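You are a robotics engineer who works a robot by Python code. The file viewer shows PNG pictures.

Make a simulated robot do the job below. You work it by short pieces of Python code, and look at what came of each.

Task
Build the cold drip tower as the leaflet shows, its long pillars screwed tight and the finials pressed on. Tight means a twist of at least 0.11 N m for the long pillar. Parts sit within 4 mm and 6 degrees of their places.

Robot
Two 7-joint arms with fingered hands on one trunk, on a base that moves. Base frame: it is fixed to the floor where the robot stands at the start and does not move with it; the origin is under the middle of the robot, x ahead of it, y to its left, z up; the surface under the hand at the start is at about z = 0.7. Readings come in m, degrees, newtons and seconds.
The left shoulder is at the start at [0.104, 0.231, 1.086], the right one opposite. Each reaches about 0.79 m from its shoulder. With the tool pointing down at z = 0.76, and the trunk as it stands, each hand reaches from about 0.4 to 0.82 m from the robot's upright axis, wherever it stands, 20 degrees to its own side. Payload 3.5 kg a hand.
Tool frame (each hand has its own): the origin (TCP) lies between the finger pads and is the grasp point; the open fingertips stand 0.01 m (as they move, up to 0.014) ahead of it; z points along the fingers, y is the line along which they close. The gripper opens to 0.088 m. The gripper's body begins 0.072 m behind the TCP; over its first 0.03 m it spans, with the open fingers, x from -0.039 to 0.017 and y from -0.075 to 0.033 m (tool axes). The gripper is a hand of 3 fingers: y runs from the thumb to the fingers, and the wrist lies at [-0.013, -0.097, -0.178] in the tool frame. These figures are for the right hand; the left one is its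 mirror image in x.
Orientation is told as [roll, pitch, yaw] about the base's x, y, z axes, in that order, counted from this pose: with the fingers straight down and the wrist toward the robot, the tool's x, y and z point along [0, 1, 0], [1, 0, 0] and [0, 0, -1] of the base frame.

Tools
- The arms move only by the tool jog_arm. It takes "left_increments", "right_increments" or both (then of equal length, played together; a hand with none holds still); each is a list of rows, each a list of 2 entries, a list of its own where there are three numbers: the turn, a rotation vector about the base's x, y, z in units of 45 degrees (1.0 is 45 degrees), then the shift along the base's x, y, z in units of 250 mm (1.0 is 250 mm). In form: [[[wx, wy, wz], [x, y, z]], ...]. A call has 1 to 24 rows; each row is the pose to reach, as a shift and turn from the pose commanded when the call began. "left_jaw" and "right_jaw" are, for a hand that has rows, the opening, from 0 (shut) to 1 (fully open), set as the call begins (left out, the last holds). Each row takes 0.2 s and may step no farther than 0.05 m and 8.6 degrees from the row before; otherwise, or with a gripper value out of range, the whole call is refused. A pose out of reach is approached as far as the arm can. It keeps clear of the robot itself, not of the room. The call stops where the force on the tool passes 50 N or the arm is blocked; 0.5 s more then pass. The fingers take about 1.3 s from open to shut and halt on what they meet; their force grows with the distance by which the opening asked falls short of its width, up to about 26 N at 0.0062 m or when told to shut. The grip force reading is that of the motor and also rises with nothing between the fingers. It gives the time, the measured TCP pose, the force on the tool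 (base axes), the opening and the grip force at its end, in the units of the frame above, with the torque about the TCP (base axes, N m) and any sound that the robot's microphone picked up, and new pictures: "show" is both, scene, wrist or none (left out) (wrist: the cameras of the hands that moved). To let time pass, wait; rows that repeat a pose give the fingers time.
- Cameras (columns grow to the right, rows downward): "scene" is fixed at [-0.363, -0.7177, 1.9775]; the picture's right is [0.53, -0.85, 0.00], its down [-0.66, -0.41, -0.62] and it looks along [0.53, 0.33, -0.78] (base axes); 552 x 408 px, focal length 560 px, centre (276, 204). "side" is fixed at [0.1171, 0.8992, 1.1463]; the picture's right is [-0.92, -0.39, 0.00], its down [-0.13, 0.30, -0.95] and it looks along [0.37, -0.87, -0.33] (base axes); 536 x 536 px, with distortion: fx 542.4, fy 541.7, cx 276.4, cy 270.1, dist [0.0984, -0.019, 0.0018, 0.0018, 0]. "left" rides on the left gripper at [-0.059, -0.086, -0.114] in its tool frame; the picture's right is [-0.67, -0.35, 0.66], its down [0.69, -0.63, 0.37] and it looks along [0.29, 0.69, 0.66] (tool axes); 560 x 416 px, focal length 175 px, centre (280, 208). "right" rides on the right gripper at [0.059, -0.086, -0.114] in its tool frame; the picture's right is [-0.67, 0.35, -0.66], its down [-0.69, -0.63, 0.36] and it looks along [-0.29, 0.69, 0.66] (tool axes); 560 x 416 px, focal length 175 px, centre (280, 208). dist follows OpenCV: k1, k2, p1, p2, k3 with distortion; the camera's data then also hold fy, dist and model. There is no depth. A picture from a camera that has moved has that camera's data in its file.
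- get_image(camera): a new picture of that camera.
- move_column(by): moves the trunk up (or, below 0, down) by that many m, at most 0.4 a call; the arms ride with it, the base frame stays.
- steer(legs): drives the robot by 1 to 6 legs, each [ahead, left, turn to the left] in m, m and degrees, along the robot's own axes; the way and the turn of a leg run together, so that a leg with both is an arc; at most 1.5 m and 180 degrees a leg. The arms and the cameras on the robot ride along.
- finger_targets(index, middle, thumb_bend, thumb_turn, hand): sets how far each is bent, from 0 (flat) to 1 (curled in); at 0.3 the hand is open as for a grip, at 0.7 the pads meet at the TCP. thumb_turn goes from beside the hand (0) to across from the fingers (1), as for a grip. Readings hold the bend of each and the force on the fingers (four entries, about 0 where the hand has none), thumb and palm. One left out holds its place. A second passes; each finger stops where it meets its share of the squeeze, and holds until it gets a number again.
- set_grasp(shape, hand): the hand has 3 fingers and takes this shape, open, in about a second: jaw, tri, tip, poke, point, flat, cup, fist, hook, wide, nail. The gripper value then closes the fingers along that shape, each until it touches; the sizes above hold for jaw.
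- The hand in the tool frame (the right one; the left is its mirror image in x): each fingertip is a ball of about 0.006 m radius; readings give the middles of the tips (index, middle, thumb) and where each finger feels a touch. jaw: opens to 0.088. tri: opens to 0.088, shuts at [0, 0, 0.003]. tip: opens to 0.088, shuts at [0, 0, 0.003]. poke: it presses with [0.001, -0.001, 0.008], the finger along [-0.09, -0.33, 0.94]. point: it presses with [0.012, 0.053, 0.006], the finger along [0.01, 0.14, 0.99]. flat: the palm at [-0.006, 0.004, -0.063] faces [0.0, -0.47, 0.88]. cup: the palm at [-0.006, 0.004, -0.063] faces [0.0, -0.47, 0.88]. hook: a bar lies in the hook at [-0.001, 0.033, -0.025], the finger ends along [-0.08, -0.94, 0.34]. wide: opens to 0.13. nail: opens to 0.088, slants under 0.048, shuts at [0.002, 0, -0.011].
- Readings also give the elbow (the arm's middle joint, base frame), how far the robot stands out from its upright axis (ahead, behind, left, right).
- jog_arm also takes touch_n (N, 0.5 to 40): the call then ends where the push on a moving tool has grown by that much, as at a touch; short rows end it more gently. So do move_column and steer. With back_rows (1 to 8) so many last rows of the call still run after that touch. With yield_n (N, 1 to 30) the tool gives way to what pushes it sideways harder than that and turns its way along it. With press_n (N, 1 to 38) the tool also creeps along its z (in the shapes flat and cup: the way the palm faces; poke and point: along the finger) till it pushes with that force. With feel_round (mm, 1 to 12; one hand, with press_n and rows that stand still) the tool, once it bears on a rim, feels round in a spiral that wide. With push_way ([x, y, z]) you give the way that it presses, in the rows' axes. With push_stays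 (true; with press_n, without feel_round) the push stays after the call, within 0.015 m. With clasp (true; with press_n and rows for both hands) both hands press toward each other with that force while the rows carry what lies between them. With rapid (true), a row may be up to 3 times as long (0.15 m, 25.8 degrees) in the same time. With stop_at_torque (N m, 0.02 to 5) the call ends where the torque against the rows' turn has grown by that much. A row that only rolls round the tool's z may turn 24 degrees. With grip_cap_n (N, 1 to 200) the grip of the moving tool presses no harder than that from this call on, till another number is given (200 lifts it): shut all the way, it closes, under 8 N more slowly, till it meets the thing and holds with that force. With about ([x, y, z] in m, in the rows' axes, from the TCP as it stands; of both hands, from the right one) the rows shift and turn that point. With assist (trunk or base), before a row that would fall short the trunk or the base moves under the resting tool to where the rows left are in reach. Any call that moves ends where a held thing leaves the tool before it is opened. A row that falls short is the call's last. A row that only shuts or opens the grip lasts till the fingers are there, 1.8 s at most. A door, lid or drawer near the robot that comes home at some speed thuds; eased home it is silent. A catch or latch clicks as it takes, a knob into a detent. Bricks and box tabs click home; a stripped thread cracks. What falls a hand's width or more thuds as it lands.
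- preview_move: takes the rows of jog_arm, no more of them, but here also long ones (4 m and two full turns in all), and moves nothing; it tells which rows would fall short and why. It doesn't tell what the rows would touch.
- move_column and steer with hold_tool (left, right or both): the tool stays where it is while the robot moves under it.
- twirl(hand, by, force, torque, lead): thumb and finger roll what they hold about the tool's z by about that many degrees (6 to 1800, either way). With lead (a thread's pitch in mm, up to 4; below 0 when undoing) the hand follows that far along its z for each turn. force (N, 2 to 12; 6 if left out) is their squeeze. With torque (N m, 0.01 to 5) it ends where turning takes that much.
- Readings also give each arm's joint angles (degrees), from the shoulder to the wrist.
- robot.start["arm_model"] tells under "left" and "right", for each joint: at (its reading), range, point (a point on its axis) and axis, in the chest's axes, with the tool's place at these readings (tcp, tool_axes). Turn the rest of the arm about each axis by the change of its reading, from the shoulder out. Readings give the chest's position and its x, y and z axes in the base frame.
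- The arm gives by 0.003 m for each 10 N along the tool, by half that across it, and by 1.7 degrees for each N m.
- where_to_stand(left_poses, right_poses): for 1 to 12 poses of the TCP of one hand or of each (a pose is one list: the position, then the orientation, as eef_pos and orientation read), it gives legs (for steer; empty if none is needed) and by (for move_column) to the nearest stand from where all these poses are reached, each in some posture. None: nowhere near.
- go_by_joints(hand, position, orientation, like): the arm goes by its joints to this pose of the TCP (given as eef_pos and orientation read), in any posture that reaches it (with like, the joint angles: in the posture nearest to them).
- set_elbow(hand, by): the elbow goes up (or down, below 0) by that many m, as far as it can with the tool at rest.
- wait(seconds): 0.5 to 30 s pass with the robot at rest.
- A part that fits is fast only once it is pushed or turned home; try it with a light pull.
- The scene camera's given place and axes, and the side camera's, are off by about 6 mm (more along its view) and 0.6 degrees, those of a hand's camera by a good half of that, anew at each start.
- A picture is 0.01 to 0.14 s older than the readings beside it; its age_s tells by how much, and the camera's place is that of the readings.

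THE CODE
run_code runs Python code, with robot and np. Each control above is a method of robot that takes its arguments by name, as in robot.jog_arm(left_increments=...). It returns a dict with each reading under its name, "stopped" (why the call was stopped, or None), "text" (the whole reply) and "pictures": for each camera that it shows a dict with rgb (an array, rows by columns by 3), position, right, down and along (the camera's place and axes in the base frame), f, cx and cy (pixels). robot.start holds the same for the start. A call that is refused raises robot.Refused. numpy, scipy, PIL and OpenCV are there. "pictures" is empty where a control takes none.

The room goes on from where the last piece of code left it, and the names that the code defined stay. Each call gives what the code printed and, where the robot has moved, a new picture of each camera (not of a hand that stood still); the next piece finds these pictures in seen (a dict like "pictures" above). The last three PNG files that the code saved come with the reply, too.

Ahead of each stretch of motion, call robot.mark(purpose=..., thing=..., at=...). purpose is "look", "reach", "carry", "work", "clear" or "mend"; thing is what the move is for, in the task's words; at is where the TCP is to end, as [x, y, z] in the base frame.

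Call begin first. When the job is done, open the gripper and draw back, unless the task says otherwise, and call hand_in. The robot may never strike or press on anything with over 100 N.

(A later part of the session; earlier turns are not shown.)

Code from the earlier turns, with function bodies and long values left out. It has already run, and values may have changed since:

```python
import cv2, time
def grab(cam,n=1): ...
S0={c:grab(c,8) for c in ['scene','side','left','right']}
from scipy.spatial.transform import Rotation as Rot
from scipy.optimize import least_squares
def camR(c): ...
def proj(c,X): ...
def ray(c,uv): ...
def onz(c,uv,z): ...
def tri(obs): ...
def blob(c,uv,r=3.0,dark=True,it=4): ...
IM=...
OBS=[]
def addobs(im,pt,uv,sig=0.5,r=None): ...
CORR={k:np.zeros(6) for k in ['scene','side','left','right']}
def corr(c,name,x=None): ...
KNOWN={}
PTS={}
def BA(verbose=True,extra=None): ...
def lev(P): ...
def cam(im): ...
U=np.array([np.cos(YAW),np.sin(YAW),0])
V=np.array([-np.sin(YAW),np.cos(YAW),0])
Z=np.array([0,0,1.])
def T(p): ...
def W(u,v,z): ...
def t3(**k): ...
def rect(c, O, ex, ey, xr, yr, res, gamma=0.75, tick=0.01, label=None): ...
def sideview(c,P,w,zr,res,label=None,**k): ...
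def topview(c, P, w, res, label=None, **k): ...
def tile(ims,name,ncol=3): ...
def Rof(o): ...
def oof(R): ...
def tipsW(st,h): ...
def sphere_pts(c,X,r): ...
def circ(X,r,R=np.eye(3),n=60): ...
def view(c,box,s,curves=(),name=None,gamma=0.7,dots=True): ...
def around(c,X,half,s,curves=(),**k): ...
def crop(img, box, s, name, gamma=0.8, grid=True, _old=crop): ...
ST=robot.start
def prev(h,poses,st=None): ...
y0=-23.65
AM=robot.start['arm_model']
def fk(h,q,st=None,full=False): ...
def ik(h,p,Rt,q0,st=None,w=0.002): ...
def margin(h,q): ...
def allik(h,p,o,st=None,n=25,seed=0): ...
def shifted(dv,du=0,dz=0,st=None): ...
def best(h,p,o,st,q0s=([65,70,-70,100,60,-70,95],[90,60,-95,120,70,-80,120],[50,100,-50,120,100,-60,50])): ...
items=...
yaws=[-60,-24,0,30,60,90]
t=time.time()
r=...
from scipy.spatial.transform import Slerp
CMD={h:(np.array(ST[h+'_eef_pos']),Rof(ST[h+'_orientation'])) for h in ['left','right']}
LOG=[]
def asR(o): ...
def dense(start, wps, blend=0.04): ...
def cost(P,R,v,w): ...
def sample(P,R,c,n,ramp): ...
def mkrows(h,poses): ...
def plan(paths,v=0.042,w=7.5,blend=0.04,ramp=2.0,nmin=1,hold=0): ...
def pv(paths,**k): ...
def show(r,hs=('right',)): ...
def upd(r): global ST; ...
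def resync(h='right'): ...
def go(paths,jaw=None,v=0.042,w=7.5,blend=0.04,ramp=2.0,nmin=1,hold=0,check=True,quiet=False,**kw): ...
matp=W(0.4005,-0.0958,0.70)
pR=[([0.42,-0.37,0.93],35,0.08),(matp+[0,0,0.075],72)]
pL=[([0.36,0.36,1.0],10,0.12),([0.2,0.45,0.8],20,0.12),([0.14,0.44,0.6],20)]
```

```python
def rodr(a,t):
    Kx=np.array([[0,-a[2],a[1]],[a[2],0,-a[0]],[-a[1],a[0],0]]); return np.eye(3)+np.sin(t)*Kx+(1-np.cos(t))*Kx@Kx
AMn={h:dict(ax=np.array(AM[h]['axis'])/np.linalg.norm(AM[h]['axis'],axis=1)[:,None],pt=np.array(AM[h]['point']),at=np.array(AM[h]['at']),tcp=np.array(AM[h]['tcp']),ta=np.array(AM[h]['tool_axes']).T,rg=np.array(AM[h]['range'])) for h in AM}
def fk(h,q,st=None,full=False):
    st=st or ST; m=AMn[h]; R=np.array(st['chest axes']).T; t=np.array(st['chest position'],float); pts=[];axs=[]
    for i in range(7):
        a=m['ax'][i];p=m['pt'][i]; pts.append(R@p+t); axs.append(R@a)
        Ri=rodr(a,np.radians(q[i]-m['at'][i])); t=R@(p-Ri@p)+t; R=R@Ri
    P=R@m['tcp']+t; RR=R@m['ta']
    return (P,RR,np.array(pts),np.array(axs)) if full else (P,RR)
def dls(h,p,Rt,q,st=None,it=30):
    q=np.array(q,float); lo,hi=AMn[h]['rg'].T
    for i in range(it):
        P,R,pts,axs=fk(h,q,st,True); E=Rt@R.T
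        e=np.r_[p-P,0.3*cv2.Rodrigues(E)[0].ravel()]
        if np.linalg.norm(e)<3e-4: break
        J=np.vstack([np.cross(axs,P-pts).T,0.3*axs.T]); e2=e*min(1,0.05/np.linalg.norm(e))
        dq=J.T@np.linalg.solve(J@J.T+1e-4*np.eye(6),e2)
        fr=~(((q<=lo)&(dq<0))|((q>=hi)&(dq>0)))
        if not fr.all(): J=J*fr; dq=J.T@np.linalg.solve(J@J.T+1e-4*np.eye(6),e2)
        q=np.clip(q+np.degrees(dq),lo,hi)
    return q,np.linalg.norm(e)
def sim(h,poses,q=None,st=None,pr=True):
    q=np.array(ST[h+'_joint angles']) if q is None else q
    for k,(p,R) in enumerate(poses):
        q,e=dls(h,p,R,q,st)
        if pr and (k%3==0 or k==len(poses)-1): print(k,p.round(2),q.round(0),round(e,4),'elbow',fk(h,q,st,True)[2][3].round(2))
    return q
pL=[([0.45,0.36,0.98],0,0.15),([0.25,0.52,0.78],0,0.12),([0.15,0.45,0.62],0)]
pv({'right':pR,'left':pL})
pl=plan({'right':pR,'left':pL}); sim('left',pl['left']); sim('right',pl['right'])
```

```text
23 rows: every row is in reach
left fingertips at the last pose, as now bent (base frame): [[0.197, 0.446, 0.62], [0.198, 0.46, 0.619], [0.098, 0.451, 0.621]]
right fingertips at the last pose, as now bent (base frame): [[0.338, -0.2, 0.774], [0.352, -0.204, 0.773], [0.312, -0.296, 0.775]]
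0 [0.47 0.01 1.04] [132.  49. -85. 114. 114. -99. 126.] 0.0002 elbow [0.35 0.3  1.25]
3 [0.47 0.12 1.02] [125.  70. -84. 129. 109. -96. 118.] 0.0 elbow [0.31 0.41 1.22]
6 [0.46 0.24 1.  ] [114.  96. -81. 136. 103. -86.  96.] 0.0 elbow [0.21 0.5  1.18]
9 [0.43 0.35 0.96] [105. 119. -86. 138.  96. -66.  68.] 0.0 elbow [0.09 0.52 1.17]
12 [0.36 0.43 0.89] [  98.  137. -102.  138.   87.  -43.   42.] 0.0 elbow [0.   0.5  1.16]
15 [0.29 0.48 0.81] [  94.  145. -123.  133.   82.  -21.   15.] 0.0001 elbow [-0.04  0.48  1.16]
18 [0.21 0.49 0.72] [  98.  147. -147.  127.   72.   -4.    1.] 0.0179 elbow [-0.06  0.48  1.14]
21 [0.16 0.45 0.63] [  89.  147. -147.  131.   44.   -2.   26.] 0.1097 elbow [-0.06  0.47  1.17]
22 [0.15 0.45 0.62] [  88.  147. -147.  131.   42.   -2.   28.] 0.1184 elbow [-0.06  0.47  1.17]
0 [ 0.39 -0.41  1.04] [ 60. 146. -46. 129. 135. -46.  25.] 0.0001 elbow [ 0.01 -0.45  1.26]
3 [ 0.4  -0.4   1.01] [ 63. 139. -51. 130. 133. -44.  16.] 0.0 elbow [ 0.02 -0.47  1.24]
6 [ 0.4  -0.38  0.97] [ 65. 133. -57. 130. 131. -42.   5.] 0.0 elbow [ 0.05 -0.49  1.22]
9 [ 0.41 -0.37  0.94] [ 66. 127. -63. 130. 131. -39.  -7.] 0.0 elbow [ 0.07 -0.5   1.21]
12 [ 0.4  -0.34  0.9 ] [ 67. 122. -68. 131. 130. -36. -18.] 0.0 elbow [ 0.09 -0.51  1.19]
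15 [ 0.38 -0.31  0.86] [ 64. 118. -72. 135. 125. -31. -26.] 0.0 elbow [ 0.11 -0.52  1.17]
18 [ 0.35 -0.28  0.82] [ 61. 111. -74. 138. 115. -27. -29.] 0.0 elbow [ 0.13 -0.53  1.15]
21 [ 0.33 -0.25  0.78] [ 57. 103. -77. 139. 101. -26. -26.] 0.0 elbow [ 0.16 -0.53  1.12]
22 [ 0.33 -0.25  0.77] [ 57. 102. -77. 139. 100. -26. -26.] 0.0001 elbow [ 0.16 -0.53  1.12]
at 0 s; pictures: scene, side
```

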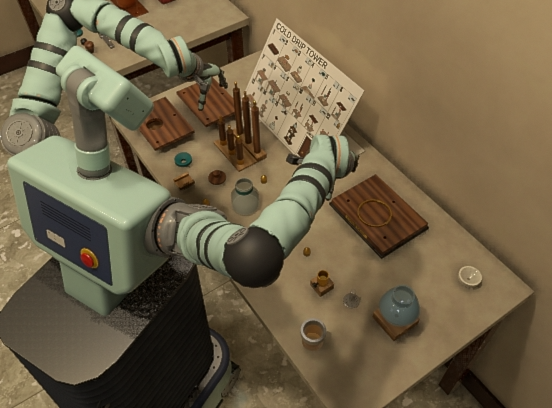

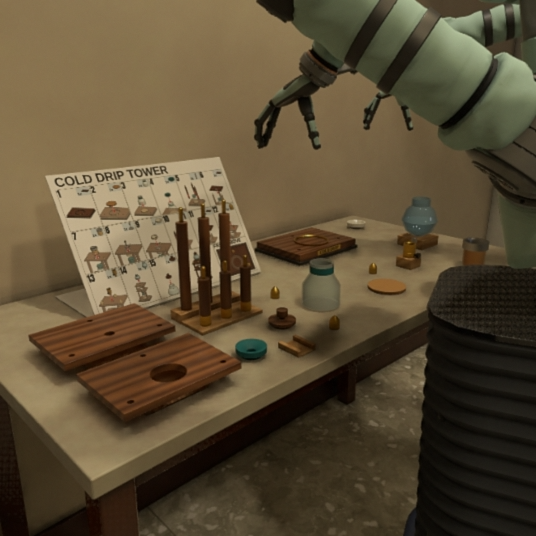

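```python
def mark(p,thing,at): robot.mark(purpose=p,thing=thing,at=[round(float(x),4) for x in at])
mark('reach','cork mat',matp+[0,0,0.007])
r=upd(robot.set_grasp(shape='wide',hand='right')); show(r)
r=go({'right':pR,'left':pL},jaw=0.74)
print(r['text'])
```

```text
t 0.9 stopped: None
right pos [0.3855, -0.4075, 1.0396] T [ 0.5166 -0.2186  1.0396] ori [0.2, 0.1, 0.0] | cmd [ 0.3855 -0.4077  1.0395] [0.2 0.  0. ]
  F [1.0, 0.7, -0.3] M [0.02, -0.02, 0.0] open 0.1276 grip 0.1 ff [0.0, 0.0, 0.1, 0.0, 0.1, 0.0] bend [0.13, 0.16, 0.0, 1.0]
  tips [[0.0054, 0.0698, -0.0111], [-0.0089, 0.0694, -0.0097], [0.0003, -0.0698, -0.0117]] q [60.6, 146.9, -46.2, 129.6, 136.2, -47.0, 25.3] elbow [0.0026, -0.4387, 1.2661]
t 7.1 stopped: None
right pos [0.326, -0.2472, 0.7766] T [ 0.3978 -0.0957  0.7766] ori [-0.2, -0.1, 71.8] | cmd [ 0.3284 -0.2484  0.775 ] [ 0.  0. 72.]
  F [0.4, 0.3, -0.1] M [0.04, -0.01, -0.01] open 0.0974 grip 0.1 ff [0.0, 0.0, 0.0, 0.0, 0.0, 0.1] bend [0.29, 0.27, 0.17, 0.97]
  tips [[0.0058, 0.0529, -0.0004], [-0.0093, 0.0546, 0.0007], [0.0003, -0.0541, -0.0012]] q [57.1, 103.3, -76.5, 139.9, 99.5, -26.1, -24.7] elbow [0.1598, -0.5324, 1.1188]
left pos [0.149, 0.4509, 0.6214] T [-0.0444  0.4728  0.6214] ori [0.0, 0.1, -0.1] | cmd [0.15 0.45 0.62] [0. 0. 0.]
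  F [-0.3, 0.8, 0.2] M [0.01, 0.02, 0.02] open 0.0878 grip 0.0 ff [0.0, 0.1, 0.1, 0.0, 0.0, 0.0] bend [0.3, 0.3, 0.3, 0.97]
  tips [[-0.0054, 0.0482, 0.0027], [0.0084, 0.0502, 0.0029], [0.0002, -0.0496, 0.0015]] q [-36.2, 2.7, 40.4, 119.2, 83.0, -68.9, -33.5] elbow [-0.1436, 0.2585, 0.8529]
  > left joints allow a turn about the tool's z of: [340.0, -20.0]
  > right joints allow a turn about the tool's z of: [0.0, -200.0]
time: 7.1
left_eef_pos: [0.149, 0.4509, 0.6214]
left_orientation: [0.0, 0.1, -0.1]
left_wrist_force: [-0.3, 0.8, 0.2]
left_moment: [0.01, 0.02, 0.02]
left_opening: 0.0878
left_gripper_force: 0.0
left_shape: jaw
left_bend: [0.3, 0.3, 0.3, 0.97]
left_finger forces: [0.0, 0.1, 0.1, 0.0, 0.0, 0.0]
left_fingertips: [[-0.0054, 0.0482, 0.0027], [0.0084, 0.0502, 0.0029], [0.0002, -0.0496, 0.0015]]
left_joint angles: [-36.2, 2.7, 40.4, 119.2, 83.0, -68.9, -33.5]
left_elbow: [-0.1436, 0.2585, 0.8529]
right_eef_pos: [0.326, -0.2472, 0.7766]
right_orientation: [-0.2, -0.1, 71.8]
right_wrist_force: [0.4, 0.3, -0.1]
right_moment: [0.04, -0.01, -0.01]
right_opening: 0.0974
right_gripper_force: 0.1
right_shape: wide
right_bend: [0.29, 0.27, 0.17, 0.97]
right_finger forces: [0.0, 0.0, 0.0, 0.0, 0.0, 0.1]
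right_fingertips: [[0.0058, 0.0529, -0.0004], [-0.0093, 0.0546, 0.0007], [0.0003, -0.0541, -0.0012]]
right_joint angles: [57.1, 103.3, -76.5, 139.9, 99.5, -26.1, -24.7]
right_elbow: [0.1598, -0.5324, 1.1188]
left joints allow a turn about the tool's z of: [340.0, -20.0]
right joints allow a turn about the tool's z of: [0.0, -200.0]
trunk travel left (down, up): [-0.15, 0.305]
robot x, y, heading: [-0.0019, -0.003, -0.2]
stands out: [0.365, 0.235, 0.521, 0.604]
chest position: [0.0455, -0.0, 1.0674]
chest axes: [[0.97, 0.0002, -0.2432], [0.0, 1.0, 0.0005], [0.2432, -0.0004, 0.97]]
at 7 s; pictures: scene, right, left, side
```

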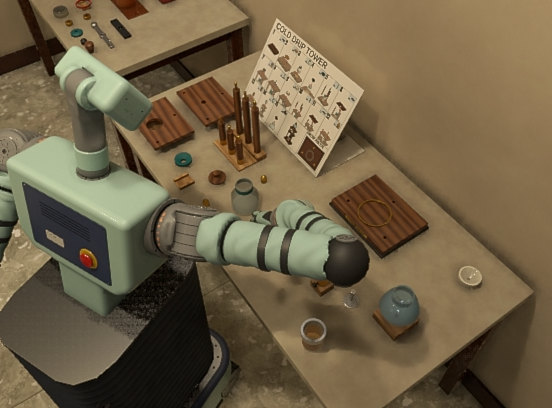

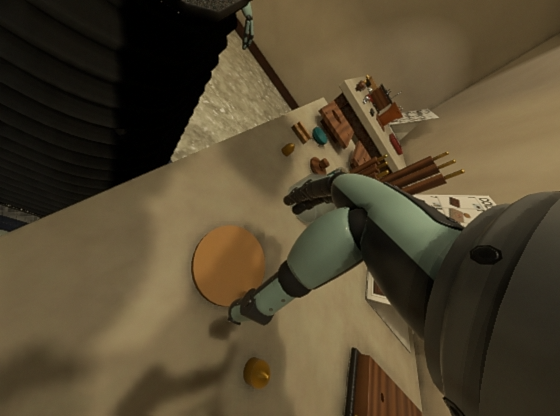

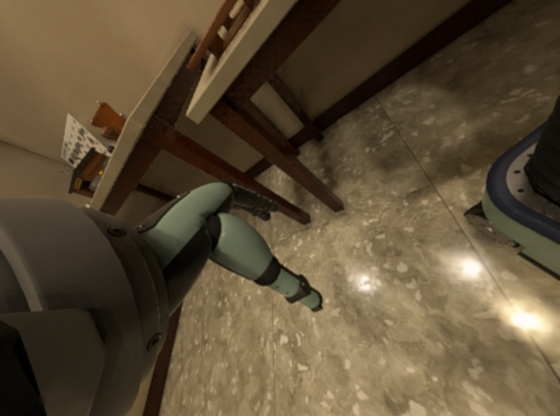

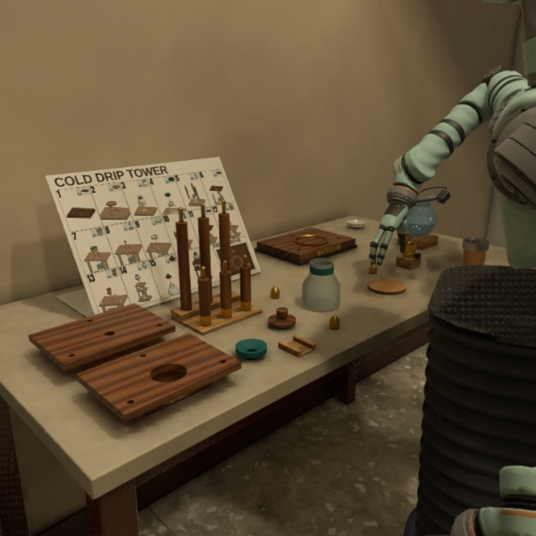

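```python
def snap(tag,cams=('right',),n=3):
    for cn in cams:
        IM[cn+tag]=(cn,grab(cn,n))
    IMST[tag]=ST
IMST={'0':robot.start}
snap('1',('right','scene','side'),4)
for im,st in [('right0',robot.start),('right1',ST)]:
    c=IM[im][1]; R=Rof(st['right_orientation']); print(R.T@(c['position']-st['right_eef_pos']),camR(c)@R)
    P,Rk=fk('right',st['right_joint angles'],st); print('fk',P,oof(Rk),'cam in fk frame',Rk.T@(c['position']-P))
r=robot.get_image(camera='right'); print(r['text']); print(r['pictures']['right']['position'],IM['right1'][1]['position'],seen['right']['position'])
tile([topview(cam('right1'),matp+[0,0,0.005],0.055,0.0002),topview(cam('right0'),matp+[0,0,0.005],0.055,0.0002)],'a.png')
crop(IM['right1'][1]['rgb'],(260,80,480,230),5,'b.png')
```

```text
[ 0.0589 -0.0846 -0.1125] [[-0.667   0.3472 -0.6592]
 [-0.6862 -0.6309  0.3621]
 [-0.2902  0.6938  0.6591]]
fk [ 0.3828 -0.4076  1.0417] [-0.0039 -0.1806 -0.0209] cam in fk frame [ 0.0584 -0.0816 -0.1108]
[ 0.0568 -0.0856 -0.1137] [[-0.6702  0.3497 -0.6547]
 [-0.6861 -0.6283  0.3667]
 [-0.2831  0.6949  0.661 ]]
fk [ 0.3264 -0.2462  0.7803] [-0.3403 -0.0578 71.903 ] cam in fk frame [ 0.0567 -0.0867 -0.1102]
taken
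[ 0.2449 -0.3109  0.89  ] [ 0.2449 -0.3109  0.89  ] [ 0.2449 -0.3109  0.89  ]
at 7 s; pictures: a.png, b.png
```

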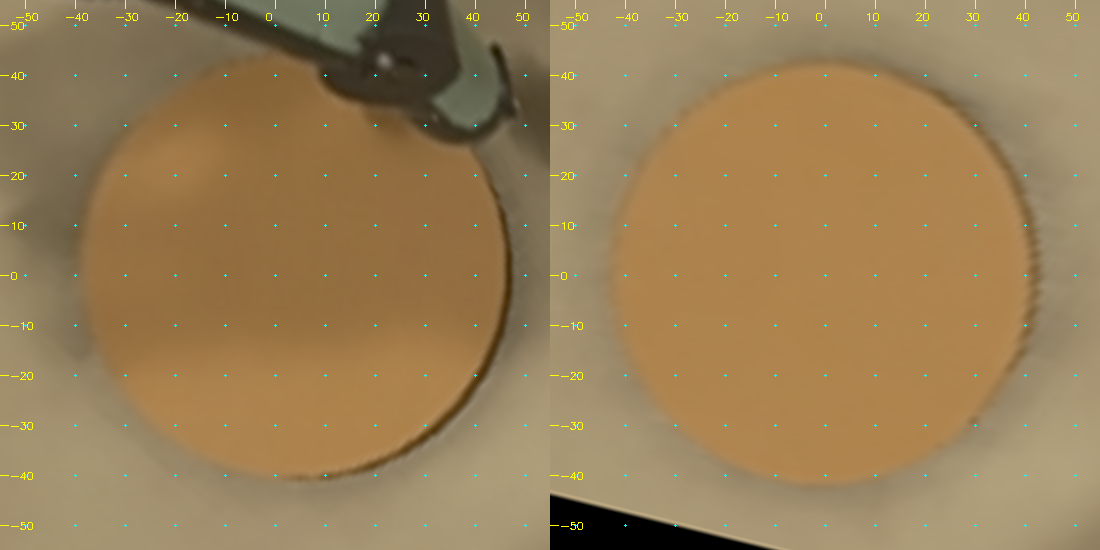

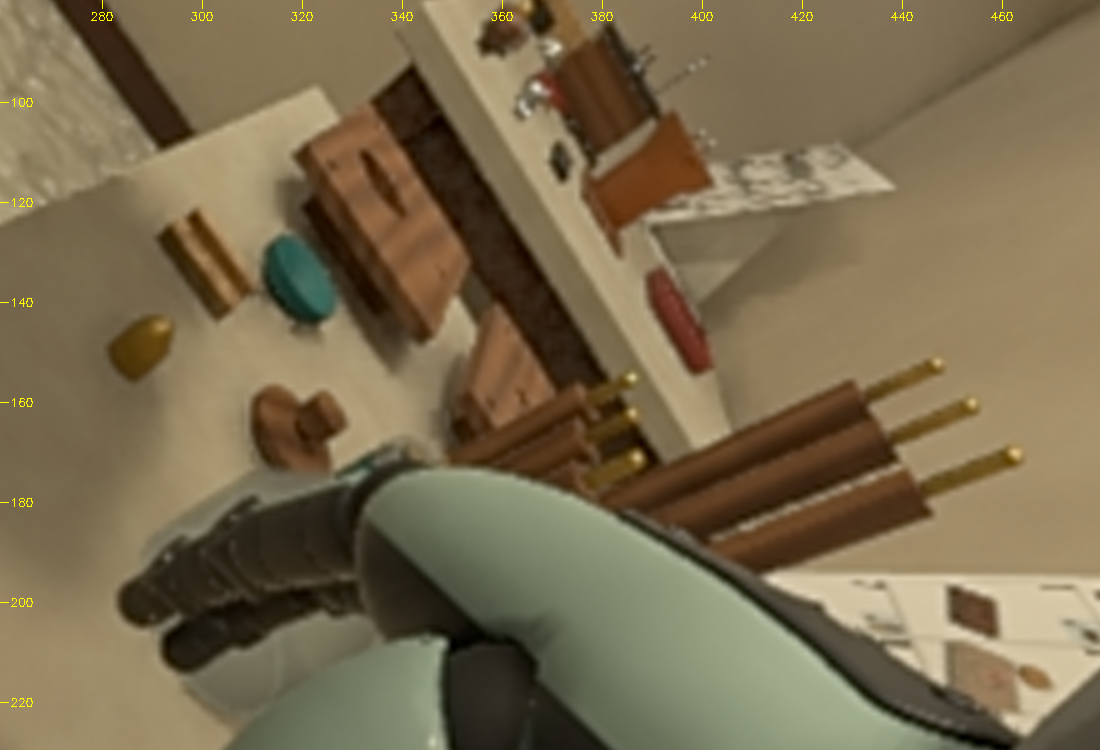

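```python
M0=np.array([[-0.669,0.348,-0.657],[-0.686,-0.630,0.364],[-0.288,0.694,0.660]]); u_,s_,vt_=np.linalg.svd(M0); M0=u_@vt_
m0=np.array([0.059,-0.086,-0.114])
def toolcam(rgb=None,x=None):
    c=dict(position=m0.copy(),right=M0[0],down=M0[1],along=M0[2],f=175.2,cx=280.,cy=208.,rgb=rgb)
    return corr(c,'right',x)
ims=[]
for im,tag in [('right0','0'),('right1','1')]:
    tp=np.array(IMST[tag]['right_fingertips'])
    for x in [np.zeros(6),CORR['right']]:
        c=toolcam(IM[im][1]['rgb'],x); cu=[sphere_pts(c,p,0.006) for p in tp]
        ims.append(around(c,tp[2],18,10,cu,gamma=0.5)); ims.append(around(c,tp[:2].mean(0),18,10,cu,gamma=0.5))
tile(ims,'a.png',4)
c=cam('side1'); tp=tipsW(ST,'right')
around(c,tp.mean(0)+[0,0,0.04],45,12,[sphere_pts(c,p,0.006) for p in tp],name='b.png')
```

```text
at 7 s; pictures: a.png, b.png
```

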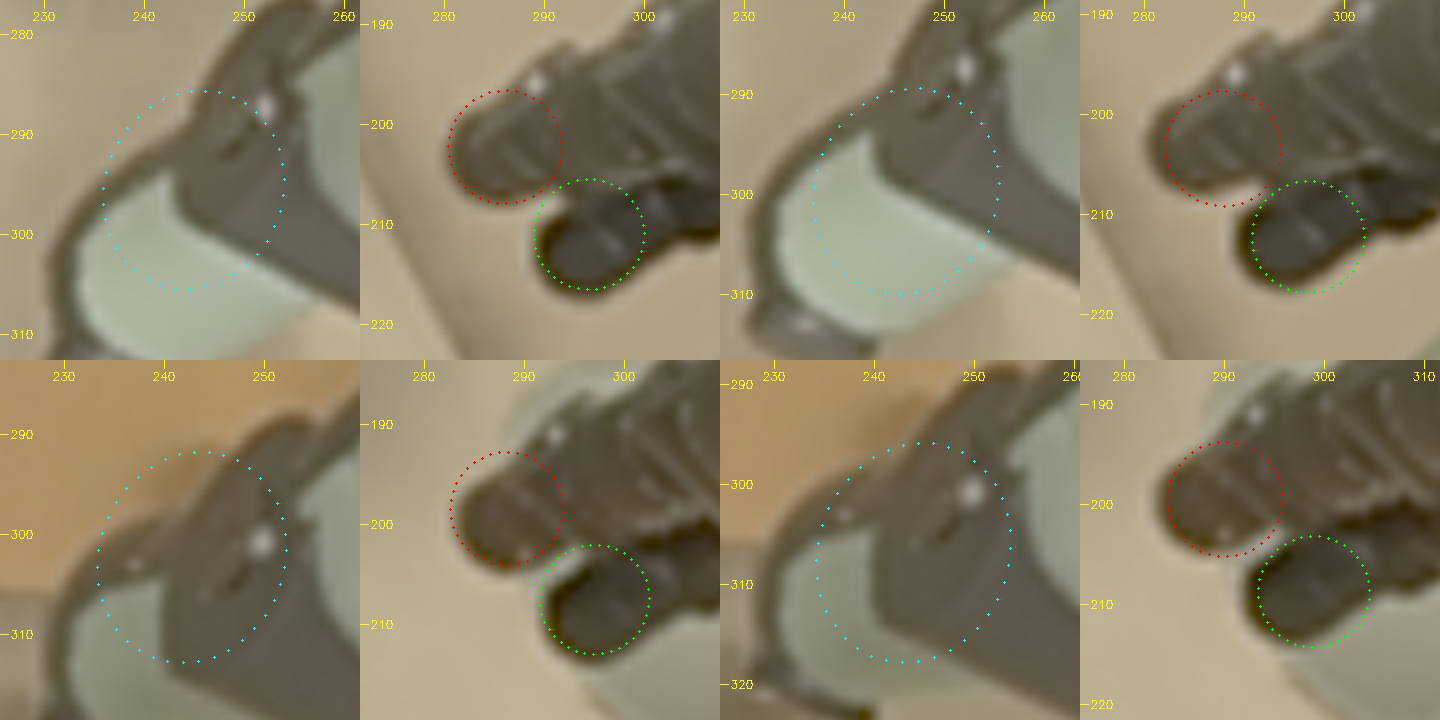

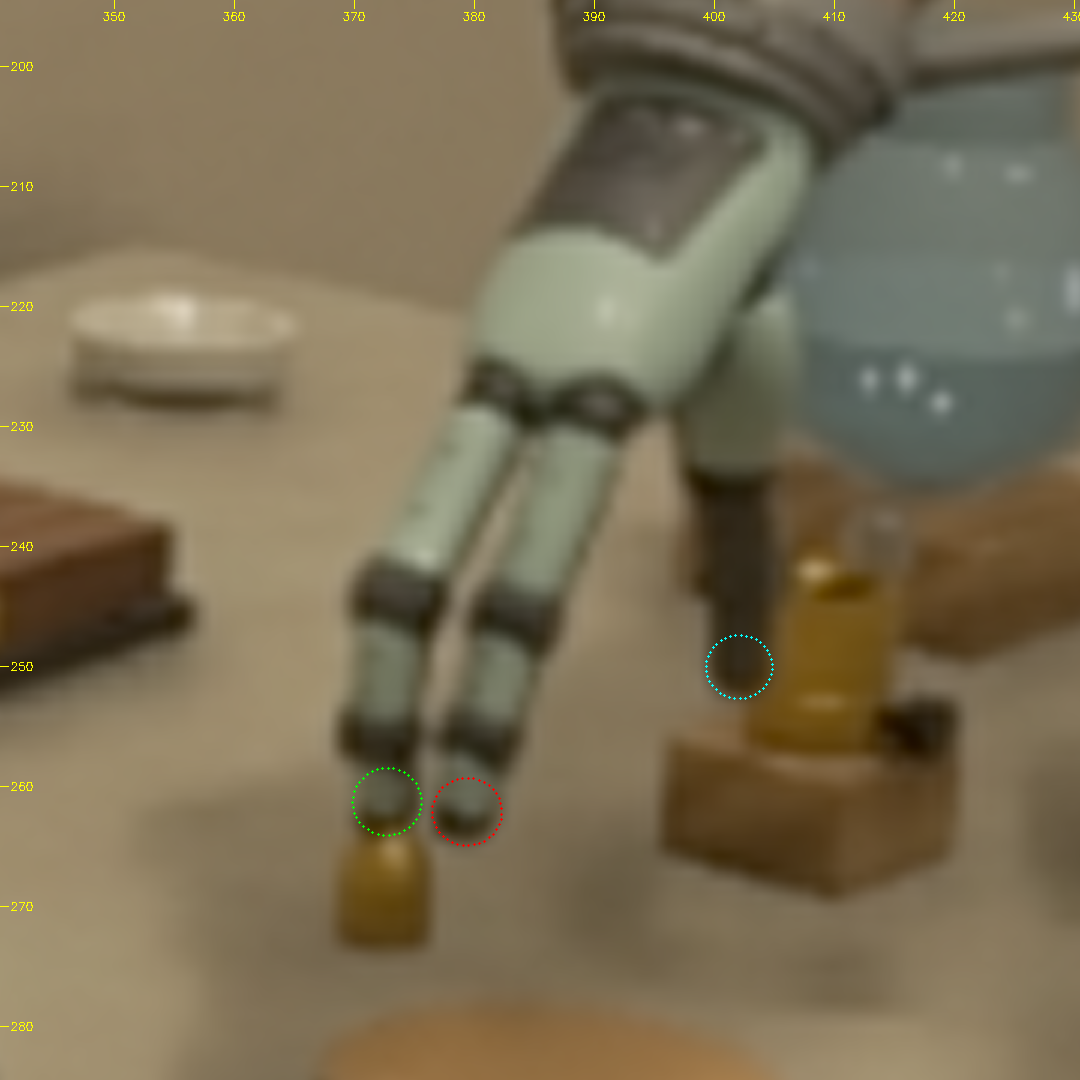

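```python
from scipy.ndimage import map_coordinates, gaussian_filter1d
from scipy.sparse import lil_matrix
def samp(c,X):
    uv=proj(c,X); a=np.asarray(c['rgb'],float)
    return np.stack([map_coordinates(a[...,k],[uv[:,1],uv[:,0]],order=1,mode='nearest') for k in range(3)],-1)
def fitcirc(c,X,r,band=0.005,ang=(0,360),n=72,fixr=False,R=np.eye(3),score=None,it=2):
    X=np.array(X,float); r0=r
    for _ in range(it):
        th=np.radians(np.linspace(*ang,n)); rr=np.linspace(r-band,r+band,61); E=[]
        for t in th:
            d=np.cos(t)*R[:,0]+np.sin(t)*R[:,1]; s=samp(c,X+np.outer(rr,d))
            if score is None: g=np.linalg.norm(gaussian_filter1d(s,2.5,axis=0,order=1),axis=1)
            else: g=score(s)
            k=np.argmax(g[3:-3])+3; E.append(rr[k]*np.array([np.cos(t),np.sin(t)]))
        E=np.array(E)
        f=least_squares(lambda x:np.linalg.norm(E-x[:2],axis=1)-(r0 if fixr else x[2]),[0,0,r],loss='cauchy',f_scale=0.0004,x_scale=0.001)
        pts=X+E@R[:,:2].T; X=X+R[:,:2]@f.x[:2]; r=r0 if fixr else f.x[2]; band=max(band*0.6,0.002)
    return X,r,pts,np.median(np.abs(f.fun))
def fused(im):
    c=IM[im][1]; st=IMST[im[5:]]
    Rc=camR(c).T@M0; pc=c['position']-Rc@m0
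    Rr=Rof(st['right_orientation']); pr=np.array(st['right_eef_pos'])
    return (pc+pr)/2, Rot.from_matrix([Rc,Rr]).mean().as_matrix()
DP={}   # per picture correction of the tool pose
def toolpose(tag,d=None):
    p,R=FU[tag]; d=DP.get(tag,np.zeros(6)) if d is None else d
    return p+d[3:],rodr3(d[:3])@R
def rodr3(v): return cv2.Rodrigues(np.array(v,float))[0]
FU={}
def camtool(p,R,rgb=None,x=None):
    c=toolcam(rgb,x); A=camR(c)@R.T; c['right'],c['down'],c['along']=A; c['position']=p+R@c['position']; return c
def cam(im,x=None,d=None):
    n=IM[im][0]
    if n=='right':
        tag=im[5:]
        if tag not in FU: FU[tag]=fused(im)
        return camtool(*toolpose(tag,d),IM[im][1]['rgb'],x)
    return corr(IM[im][1],n,x)
TOBS=[] # (image, tag, xyz_tool, uv, sigma)
def BA(verbose=True,extra=lev,only=None):
    pts=sorted({o[1] for o in OBS}); pts=[p for p in pts if p in KNOWN or sum(o[1]==p for o in OBS)>1]
    tags=sorted({o[0][5:] for o in OBS if o[0].startswith('right')}|{o[1] for o in TOBS})
    for t in tags: cam('right'+t)
    X0=[PTS[p] if p in PTS else (KNOWN[p][0] if p in KNOWN else tri([(cam(o[0]),o[2]) for o in OBS if o[1]==p])[0]) for p in pts]
    names=list(CORR); idx={p:i for i,p in enumerate(pts)}; nb=24+6*len(tags)
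    byim={}
    for o in OBS:
        if o[1] in idx: byim.setdefault(o[0],[]).append(o)
    arr={im:([idx[o[1]] for o in os_],np.array([o[2] for o in os_]),np.array([o[3] for o in os_])[:,None]) for im,os_ in byim.items()}
    cache={}
    def res(x):
        X=x[nb:].reshape(-1,3); out=[]; D={t:x[24+6*i:30+6*i] for i,t in enumerate(tags)}
        def cc(im):
            n=IM[im][0]; xx=x[6*names.index(n):6*names.index(n)+6]; d=D.get(im[5:]) if n=='right' else None
            key=(im,xx.tobytes(),None if d is None else d.tobytes())
            if key not in cache:
                if len(cache)>3000: cache.clear()
                cache[key]=cam(im,xx,d)
            return cache[key]
        for im,(ii,uv,sg) in arr.items(): out.append(((proj(cc(im),X[ii])-uv)/sg).ravel())
        for im,t,xt,uv,sg in TOBS:
            p,R=toolpose(t,D[t]); out.append((proj(cc(im),p+R@xt)[0]-uv)/sg)
        for i,n in enumerate(names):
            k=1 if n in('scene','side') else 0.55
            out.append(x[6*i:6*i+6]/(k*np.array([0.007,0.007,0.007,0.004,0.004,0.007])))
        for t in tags: out.append(D[t]/np.array([0.0025]*3+[0.0008]*3))
        for p in pts:
            if p in KNOWN: out.append((X[idx[p]]-KNOWN[p][0])/KNOWN[p][1])
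        if extra: out.append(extra({p:X[idx[p]] for p in pts}))
        return np.concatenate(out)
    x0=np.r_[np.concatenate([CORR[n] for n in names]),np.concatenate([DP.get(t,np.zeros(6)) for t in tags]),np.ravel(X0)]
    r=least_squares(res,x0,x_scale=0.003,loss='soft_l1',f_scale=2,max_nfev=12)
    for i,n in enumerate(names): CORR[n]=r.x[6*i:6*i+6]
    for i,t in enumerate(tags): DP[t]=r.x[24+6*i:30+6*i]
    sd=np.sqrt(np.diag(np.linalg.inv(r.jac.T@r.jac)))
    for p in pts: PTS[p]=r.x[nb+3*idx[p]:nb+3+3*idx[p]]
    if verbose:
        for i,n in enumerate(names): print(n,np.degrees(CORR[n][:3]).round(2),(CORR[n][3:]*1000).round(1),(sd[6*i+3:6*i+6]*1000).round(1))
        for t in tags: print('tag',t,np.degrees(DP[t][:3]).round(2),(DP[t][3:]*1000).round(1))
        for p in pts:
            if only is None or p in only: print(p,PTS[p],T(PTS[p]),(sd[nb+3*idx[p]:nb+3+3*idx[p]]*1000).round(1),' '.join(f"{o[0]}:{np.linalg.norm(proj(cam(o[0]),PTS[p])[0]-o[2]):.1f}" for o in OBS if o[1]==p))
        for im,t,xt,uv,sg in TOBS:
            if only is None:
                p,R=toolpose(t); print(im,xt,(proj(cam(im),p+R@xt)[0]-uv).round(1))
    return r
for im in ['right0','right1']:
    X,rr,pts_,e=fitcirc(cam(im),matp+[0,0,0.005],0.042,band=0.007); print(im,T(X),rr,e); addobs(im,'matc',proj(cam(im),X)[0],0.5)
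X,rr,pts_,e=fitcirc(cam('side0'),matp+[0,0,0.005],0.042,band=0.007,ang=(-170,-10),fixr=True); print(T(X),rr,e)
for p,d in {'long1':dict(scene0=(235.1,82.3),side0=(180.6,208.6),right1=(446.5,152.8)),
'long2':dict(scene0=(244.5,91.7),side0=(202.5,204.5),right1=(453.6,160.6)),
'long3':dict(scene0=(254,101.8),side0=(223.5,201),right1=(462.3,170.7),left0=(305.7,191.4)),
'short1':dict(scene0=(220.6,117.2),side0=(203.2,267.3),right1=(385.5,155.4),left0=(297.3,248.3)),
'short2':dict(scene0=(228.8,126.3),side0=(224.7,261.5),right1=(386,162.6),right0=(55.8,18)),
'short3':dict(scene0=(238,136.3),side0=(244.8,255.8),right1=(386.7,171.1),right0=(69,43))}.items():
    for im,uv in d.items(): addobs(im,p,uv,0.5)
addobs('right1','mcFR',(318.8,110.5),0.8); addobs('right1','mcBL',(353.5,132),0.8)
tp0=np.array(IMST['0']['right_fingertips']); tp1=np.array(IMST['1']['right_fingertips'])
TOBS[:]=[('right0','0',tp0[0],np.array([286.0,202.6]),0.8),('right0','0',tp0[1],np.array([294.0,211.7]),0.8),('right0','0',tp0[2],np.array([240.5,302.]),2.5),
('right1','1',tp1[0],np.array([288.6,199.2]),0.8),('right1','1',tp1[1],np.array([297.2,208.3]),0.8),
('side1','1',tp1[0],np.array([379.3,261.9]),0.5),('side1','1',tp1[1],np.array([372.7,261.1]),0.5),('side1','1',tp1[2],np.array([402.3,249.6]),0.6),
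('side0','0',tp0[2],np.array([409.2,127.2]),0.6)]
t=time.time(); r=BA(); print(time.time()-t)
```

```text
right0 [ 0.3996 -0.0943  0.705 ] 0.04192361993977744 0.0002427638323635184
right1 [ 0.402  -0.0997  0.705 ] 0.04236722483456875 0.0002446853146896785
[ 0.4063 -0.1033  0.705 ] 0.042 0.0004379878867618592
scene [-0.27 -0.28  0.51] [-1.5  1.4 -1.2] [3.5 3.4 4.1]
side [-0.28 -0.07 -0.05] [ 0.5  3.2 -2.8] [2.7 2.6 4. ]
left [ 0.39 -0.05 -0.18] [ 0.2 -3.7 -6.3] [1.4 1.6 1.2]
right [ 0.23 -0.14 -0.09] [ 0.8 -0.1  7.3] [0.6 0.7 1. ]
tag 0 [-0.01  0.04  0.07] [-0.3  0.  -0.3]
tag 1 [0.05 0.05 0.02] [0.3 0.3 0.2]
bB [ 0.645  -0.4728  0.7296] [ 0.7805 -0.1743  0.7296] [1.5 1.4 1.5] scene0:0.1 right0:0.1 left0:0.1 side0:0.2
bL [ 0.5823 -0.3604  0.7294] [ 0.6779 -0.0966  0.7294] [1.3 1.2 1.4] scene0:0.1 right0:0.1 left0:0.1 side0:0.0
bR [ 0.5201 -0.5035  0.7294] [ 0.6784 -0.2526  0.7294] [1.3 1.4 1.4] scene0:0.1 right0:0.1 side0:0.0
bcBL [ 0.7118 -0.383   0.7293] [ 0.8057 -0.0653  0.7293] [2.  1.7 1.5] scene0:0.6 right0:0.4 left0:0.8 side0:0.6
bcBR [ 0.6246 -0.5843  0.7294] [ 0.8065 -0.2847  0.7294] [2.1 2.1 1.5] scene0:0.4 right0:0.5 side0:0.1
bcFLb [ 0.5614 -0.3126  0.7045] [ 0.6396 -0.0611  0.7045] [1.5 1.4 1.8] scene0:0.2 right0:0.2 left0:0.3 side0:0.4
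bcFRb [ 0.4697 -0.5214  0.7045] [ 0.6394 -0.2892  0.7045] [1.6 1.9 1.8] scene0:0.1 right0:0.1 side0:0.1
lfBR [ 0.6328 -0.2305  0.702 ] [0.6721 0.0428 0.702 ] [1.9 1.6 2.2] side0:0.2 left0:0.0 right0:0.2
lfTL [0.938  0.095  0.9638] [0.8211 0.4633 0.9638] [2.8 2.3 1.9] scene0:0.2 side0:0.2 left0:0.4
lfTR [ 0.7684 -0.29    0.9646] [0.8202 0.0426 0.9646] [2.2 1.6 1.6] scene0:0.3 side0:0.5 left0:0.2 right0:0.4
long1 [0.6591 0.0637 0.9186] [0.5783 0.3227 0.9186] [1.7 1.8 1.3] scene0:0.3 side0:0.1 right1:0.2
long2 [0.6391 0.0181 0.919 ] [0.5782 0.273  0.919 ] [1.6 1.7 1.2] scene0:0.0 side0:0.1 right1:0.0
long3 [ 0.6184 -0.0285  0.9189] [0.5779 0.2219 0.9189] [1.5 1.4 1.2] scene0:0.3 side0:0.4 right1:0.3 left0:0.1
mB [0.6041 0.2796 0.7346] [0.4412 0.4985 0.7346] [1.7 2.  1.5] scene0:0.1 side0:0.1 left0:0.1
mL [0.5412 0.3927 0.7346] [0.3382 0.5768 0.7346] [1.8 2.3 1.5] side0:0.1 left0:0.1
mR [0.4791 0.2492 0.7347] [0.3389 0.4204 0.7347] [1.5 1.9 1.4] scene0:0.1 side0:0.1 left0:0.1
matc [ 0.331  -0.2508  0.7065] [ 0.4038 -0.0969  0.7065] [1.3 1.3 3.3] right0:0.1 right1:0.1
mcBL [0.659  0.362  0.7338] [0.4584 0.596  0.7338] [2.2 2.5 1.9] scene0:0.3 side0:0.2 left0:0.3 right1:0.4
mcBR [0.5812 0.1824 0.7326] [0.4592 0.4002 0.7326] [2.1 2.5 2. ] scene0:0.6 side0:0.3
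mcFL [0.5321 0.418  0.7328] [0.3197 0.5963 0.7328] [2.1 2.7 2. ] side0:0.1 left0:0.3
mcFR [0.4541 0.2367 0.731 ] [0.321 0.399 0.731] [1.6 2.1 1.7] scene0:0.9 side0:0.3 left0:0.3 right1:1.5
rackFL [0.5912 0.1191 0.7054] [0.4938 0.3463 0.7054] [1.7 1.9 1.7] scene0:0.2 side0:0.2 left0:0.5 right0:0.2
rackFR [ 0.532  -0.0172  0.7039] [0.4942 0.1977 0.7039] [1.5 1.6 1.7] scene0:0.7 side0:0.1 left0:0.2 right0:0.2
short1 [0.6019 0.0876 0.8189] [0.5163 0.3217 0.8189] [1.6 1.7 1.4] scene0:0.7 side0:0.4 right1:0.1 left0:0.5
short2 [0.582  0.0424 0.8191] [0.5161 0.2723 0.8191] [1.4 1.6 1.2] scene0:0.2 side0:0.1 right1:0.1 right0:0.0
short3 [ 0.562  -0.0035  0.8193] [0.5162 0.2223 0.8193] [1.4 1.5 1.2] scene0:0.5 side0:0.1 right1:0.3 right0:0.1
tB [0.7696 0.2071 0.7347] [0.6219 0.4984 0.7347] [2.  2.  1.6] scene0:0.1 side0:0.1 left0:0.1
tL [0.7063 0.3202 0.7348] [0.5185 0.5767 0.7348] [2.1 2.2 1.6] scene0:0.1 side0:0.1
tR [0.6438 0.1766 0.7349] [0.5189 0.42   0.7349] [1.7 1.8 1.5] scene0:0.1 side0:0.1 left0:0.1
tcFL [0.6969 0.345  0.7338] [0.5    0.5956 0.7338] [2.7 2.7 2.2] scene0:0.2 side0:0.1
tcFR [0.6187 0.1656 0.7334] [0.5003 0.3999 0.7334] [2.  2.1 1.9] scene0:0.4 side0:0.1 left0:0.4
right0 [0.0048 0.0488 0.002 ] [-0.1  0.2]
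right0 [-0.0095  0.0501  0.003 ] [0.6 0.2]
right0 [-0.0002 -0.0493  0.0012] [ 1.1 -0. ]
right1 [ 0.0058  0.0529 -0.0004] [-0.4 -0.4]
right1 [-0.0093  0.0546  0.0007] [ 0.1 -0. ]
side1 [ 0.0058  0.0529 -0.0004] [0.2 0. ]
side1 [-0.0093  0.0546  0.0007] [0.1 0. ]
side1 [ 0.0003 -0.0541 -0.0012] [-0.2  0.3]
side0 [-0.0002 -0.0493  0.0012] [-0.2 -0.1]
2.5533955097198486
at 7 s; pictures: none, as the robot has not moved
```

```python
CMD['right']=toolpose('1'); print(CMD['right'][0],oof(CMD['right'][1]))
def est(tag=None):
    # fused estimate of the tool pose from reading and camera data
    c=robot.get_image(camera='right')['pictures']['right']
    Rc=camR(c).T@M0; pc=c['position']-Rc@m0
    Rr=Rof(ST['right_orientation']); pr=np.array(ST['right_eef_pos'])
    return (pc+pr)/2, Rot.from_matrix([Rc,Rr]).mean().as_matrix(), pr, pc
matc=np.array([0.3308,-0.2506,0.])
Rm=asR(72); g=matc-Rm@np.array([-0.001,0,0])
mark('reach','cork mat',g+[0,0,0.707])
r=go([(g+[0,0,0.735],72),(g+[0,0,0.718],72)],jaw=0.70,v=0.03,blend=0.01)
e=est(); print(e[0],oof(e[1]),e[2],e[3])
r=go([(g+[0,0,0.700],72)],v=0.003,ramp=0,touch_n=2.5)
e=est(); print(e[0],oof(e[1]),e[2],e[3])
```

```text
[ 0.3272 -0.2469  0.7765] [-0.0243 -0.138  71.8971]
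t 8.3 stopped: None
right pos [0.3297, -0.2538, 0.718] T [ 0.4038 -0.1002  0.718 ] ori [-0.1, -0.1, 71.8] | cmd [ 0.3298 -0.2503  0.718 ] [ 0.  0. 72.]
  F [0.2, 0.8, -0.6] M [0.0, 0.0, 0.01] open 0.0829 grip 0.0 ff [0.0, 0.0, 0.0, 0.0, 0.0, 0.1] bend [0.29, 0.3, 0.36, 0.98]
  tips [[0.0051, 0.0507, 0.0021], [-0.0097, 0.0515, 0.002], [-0.0007, -0.0501, 0.0007]] q [51.0, 95.2, -79.2, 132.6, 88.6, -21.2, -24.3] elbow [0.1776, -0.5301, 1.078]
  > right joints allow a turn about the tool's z of: [0.0, -230.0]
[ 0.3294 -0.2524  0.718 ] [-0.0471 -0.0944 71.8629] [ 0.3297 -0.2538  0.718 ] [ 0.329  -0.2511  0.7179]
t 9.9 stopped: stopped in row 5 (right hand): the force on the tool changed by as much as was asked; the commanded pose now lies on the row's line, as far along as the tool got
right pos [0.3293, -0.2525, 0.7085] T [ 0.4029 -0.0992  0.7085] ori [-0.2, -0.1, 71.8] | cmd [ 0.3293 -0.2525  0.7085] [-0.2 -0.1 71.8]
  F [-0.6, -0.7, -0.1] M [0.0, -0.02, -0.03] open 0.0916 grip 0.1 ff [0.1, 0.0, 0.1, 0.1, 0.0, 0.0] bend [0.29, 0.29, 0.37, 0.98]
  tips [[0.0045, 0.051, 0.0024], [-0.0097, 0.0515, 0.002], [0.0001, -0.0511, 0.0011]] q [50.1, 93.7, -79.5, 131.2, 86.9, -20.6, -23.9] elbow [0.1797, -0.5293, 1.0678]
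  > right joints allow a turn about the tool's z of: [0.0, -240.0]
  > stopped in row 5 (right hand): the force on the tool changed by as much as was asked; the commanded pose now lies on the row's line, as far along as the tool got
[ 0.3294 -0.2526  0.7085] [-0.1101 -0.1112 71.8373] [ 0.3293 -0.2525  0.7085] [ 0.3294 -0.2526  0.7085]
at 10 s; pictures: scene, right, side
```

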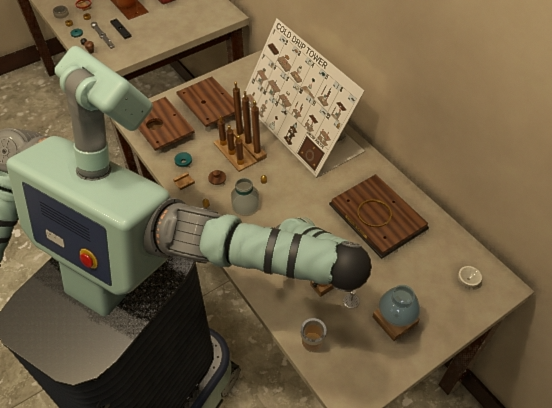

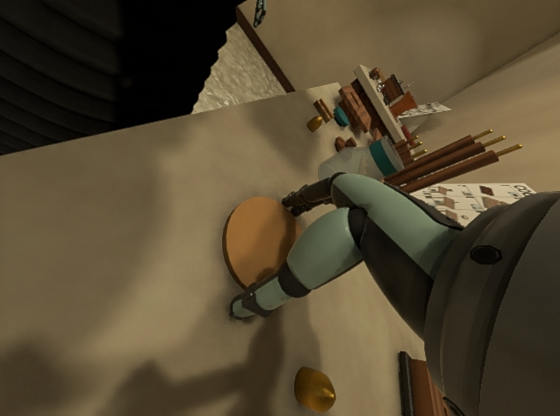

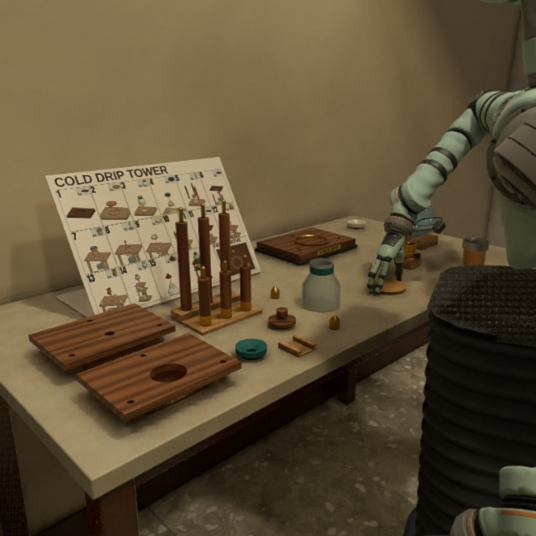

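```python
snap('2',('right',),2)
c=cam('right2'); p,R=toolpose('2')
X,rr,pts_,e=fitcirc(c,matc+[0,0,0.7055],0.042,band=0.005,ang=(100,290),fixr=True); print(X,rr,e,'in tool',R.T@(X-p))
tp=p+np.array(ST['right_fingertips'])@R.T
view(c,(200,170,330,330),6,[circ(X,0.042),pts_]+[sphere_pts(c,x,0.006) for x in tp],name='a.png')
```

```text
[ 0.3316 -0.2507  0.7055] 0.042 0.0001880844591156984 in tool [-0.0016  0.0025  0.003 ]
at 10 s; pictures: a.png
```

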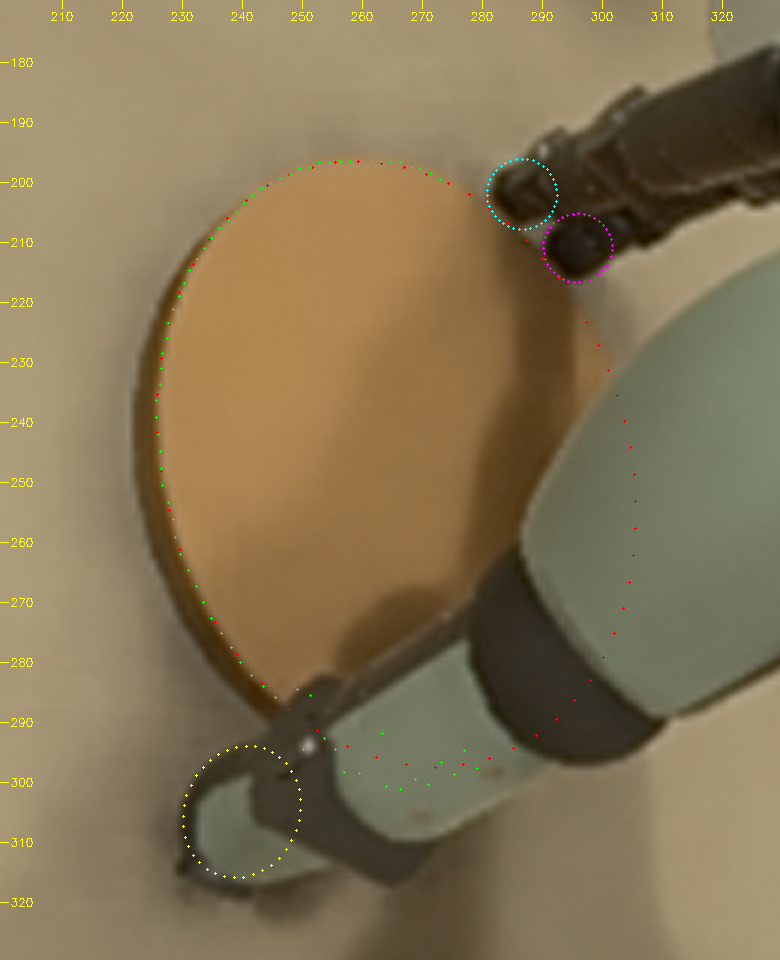

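```python
p=CMD['right'][0].copy(); Rr=CMD['right'][1]
p1=p+Rr@np.array([0,0.001,0])+[0,0,0.0006]
r=go([(p1,Rr)],jaw=0.0,nmin=2,hold=4,grip_cap_n=9)
mark('carry','cork mat',(PTS['bL']+PTS['bR'])/2+0.03*U+[0,0,0.008])
r=go([(p1+[0,0,0.03],Rr)],v=0.012,ramp=1.5)
```

```text
t 12.1 stopped: None
right pos [0.3311, -0.2518, 0.7101] T [ 0.4043 -0.0978  0.7101] ori [-0.2, -0.1, 71.8] | cmd [ 0.3296 -0.2516  0.7091] [-0.2 -0.1 71.8]
  F [-0.5, 0.2, 3.5] M [-0.09, 0.03, 0.0] open 0.0802 grip 9.2 ff [5.0, 4.2, 0.0, 0.0, 9.0, 0.0] bend [0.36, 0.37, 0.32, 0.97]
  tips [[0.0048, 0.0419, 0.0035], [-0.0089, 0.042, 0.0031], [0.0001, -0.0475, 0.0024]] q [50.3, 93.6, -79.3, 131.4, 86.4, -20.9, -23.0] elbow [0.1832, -0.5316, 1.0685]
  > left_mean force: [-0.05, 0.17, 0.04]
  > right_mean force: [-0.03, -0.01, 1.98]
  > right_touch: [[0.005, 0.038, 0.0019], [-0.0091, 0.0394, 0.0029], [0.0004, -0.0441, 0.0014]]
  > right joints allow a turn about the tool's z of: [0.0, 0.0]
t 13.4 stopped: None
right pos [0.3333, -0.2501, 0.7387] T [ 0.4056 -0.0954  0.7387] ori [-0.2, 0.0, 71.8] | cmd [ 0.3296 -0.2516  0.7391] [-0.2 -0.1 71.8]
  F [-0.1, -0.3, 0.3] M [0.01, -0.01, -0.02] open 0.079 grip 8.9 ff [4.7, 4.2, 0.0, 0.1, 8.6, 0.1] bend [0.37, 0.38, 0.32, 0.97]
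  tips [[0.0048, 0.0419, 0.0035], [-0.0089, 0.042, 0.0031], [0.0001, -0.0486, 0.0019]] q [52.8, 97.6, -77.7, 135.1, 91.6, -23.4, -23.3] elbow [0.1733, -0.5286, 1.0918]
  > right_touch: [[0.0046, 0.0377, 0.0014], [-0.009, 0.0377, 0.0032], [0.0, -0.0451, 0.0031]]
  > right joints allow a turn about the tool's z of: [0.0, -220.0]
at 13 s; pictures: scene, right, side
```

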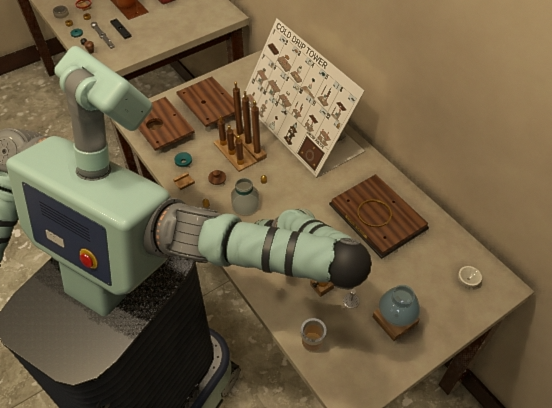

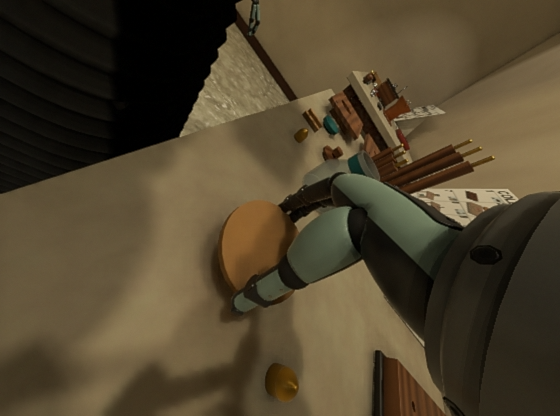

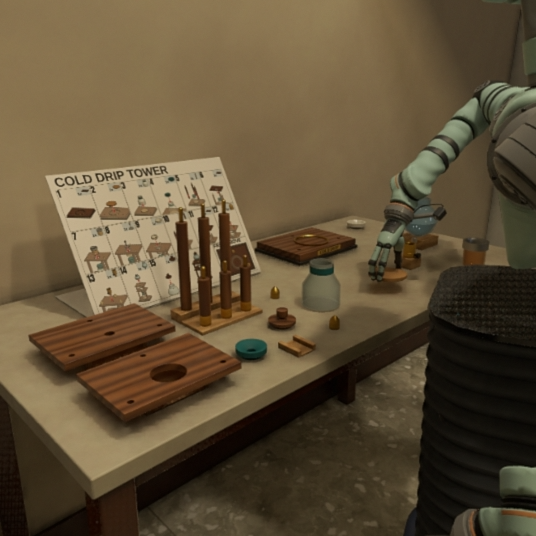

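```python
def centre(): return (PTS['bL']+PTS['bR'])/2+0.030*U
C0=centre(); print(C0)
p=CMD['right'][0]
tgt=C0-asR(25)@np.array([-0.001,-0.003,0]); tgt[2]=0.757
r=go([(p+[0.02,-0.02,0.04],68),(tgt+[-0.03,0.02,0.03],28),(tgt,25)],v=0.035,blend=0.05)
snap('3',('right','side','scene'),3)
c=cam('right3'); p,R=toolpose('3'); print(p,oof(R))
mt=p+R@np.array([-0.001,-0.003,0.003])
view(c,(130,120,400,416),4,[circ(mt,0.042),circ(C0+[0,0,0.003],0.045),PTS['bL'],PTS['bR'],PTS['bB']],name='a.png')
```

```text
[ 0.5786 -0.444   0.7294]
t 16.4 stopped: None
right pos [0.5807, -0.4413, 0.7568] T [ 0.709  -0.1713  0.7568] ori [0.3, 0.4, 25.2] | cmd [ 0.5809 -0.4418  0.757 ] [ 0.  0. 25.]
  F [-0.1, -0.4, -0.4] M [-0.01, -0.02, -0.03] open 0.0791 grip 8.9 ff [4.3, 4.3, 0.1, 0.1, 7.8, 0.1] bend [0.37, 0.38, 0.32, 0.98]
  tips [[0.0048, 0.0419, 0.0035], [-0.0089, 0.042, 0.0031], [0.0, -0.0476, 0.0019]] q [63.0, 83.1, -71.4, 78.5, 124.2, -35.9, -20.4] elbow [0.2402, -0.5061, 1.0558]
  > right_touch: [[0.005, 0.0375, 0.0017], [-0.0086, 0.0379, 0.0033], [0.0003, -0.044, 0.0035]]
  > right joints allow a turn about the tool's z of: [10.0, -60.0]
[ 0.5815 -0.4414  0.7568] [ 0.3909  0.3493 25.2428]
at 16 s; pictures: scene, right, side, a.png
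```

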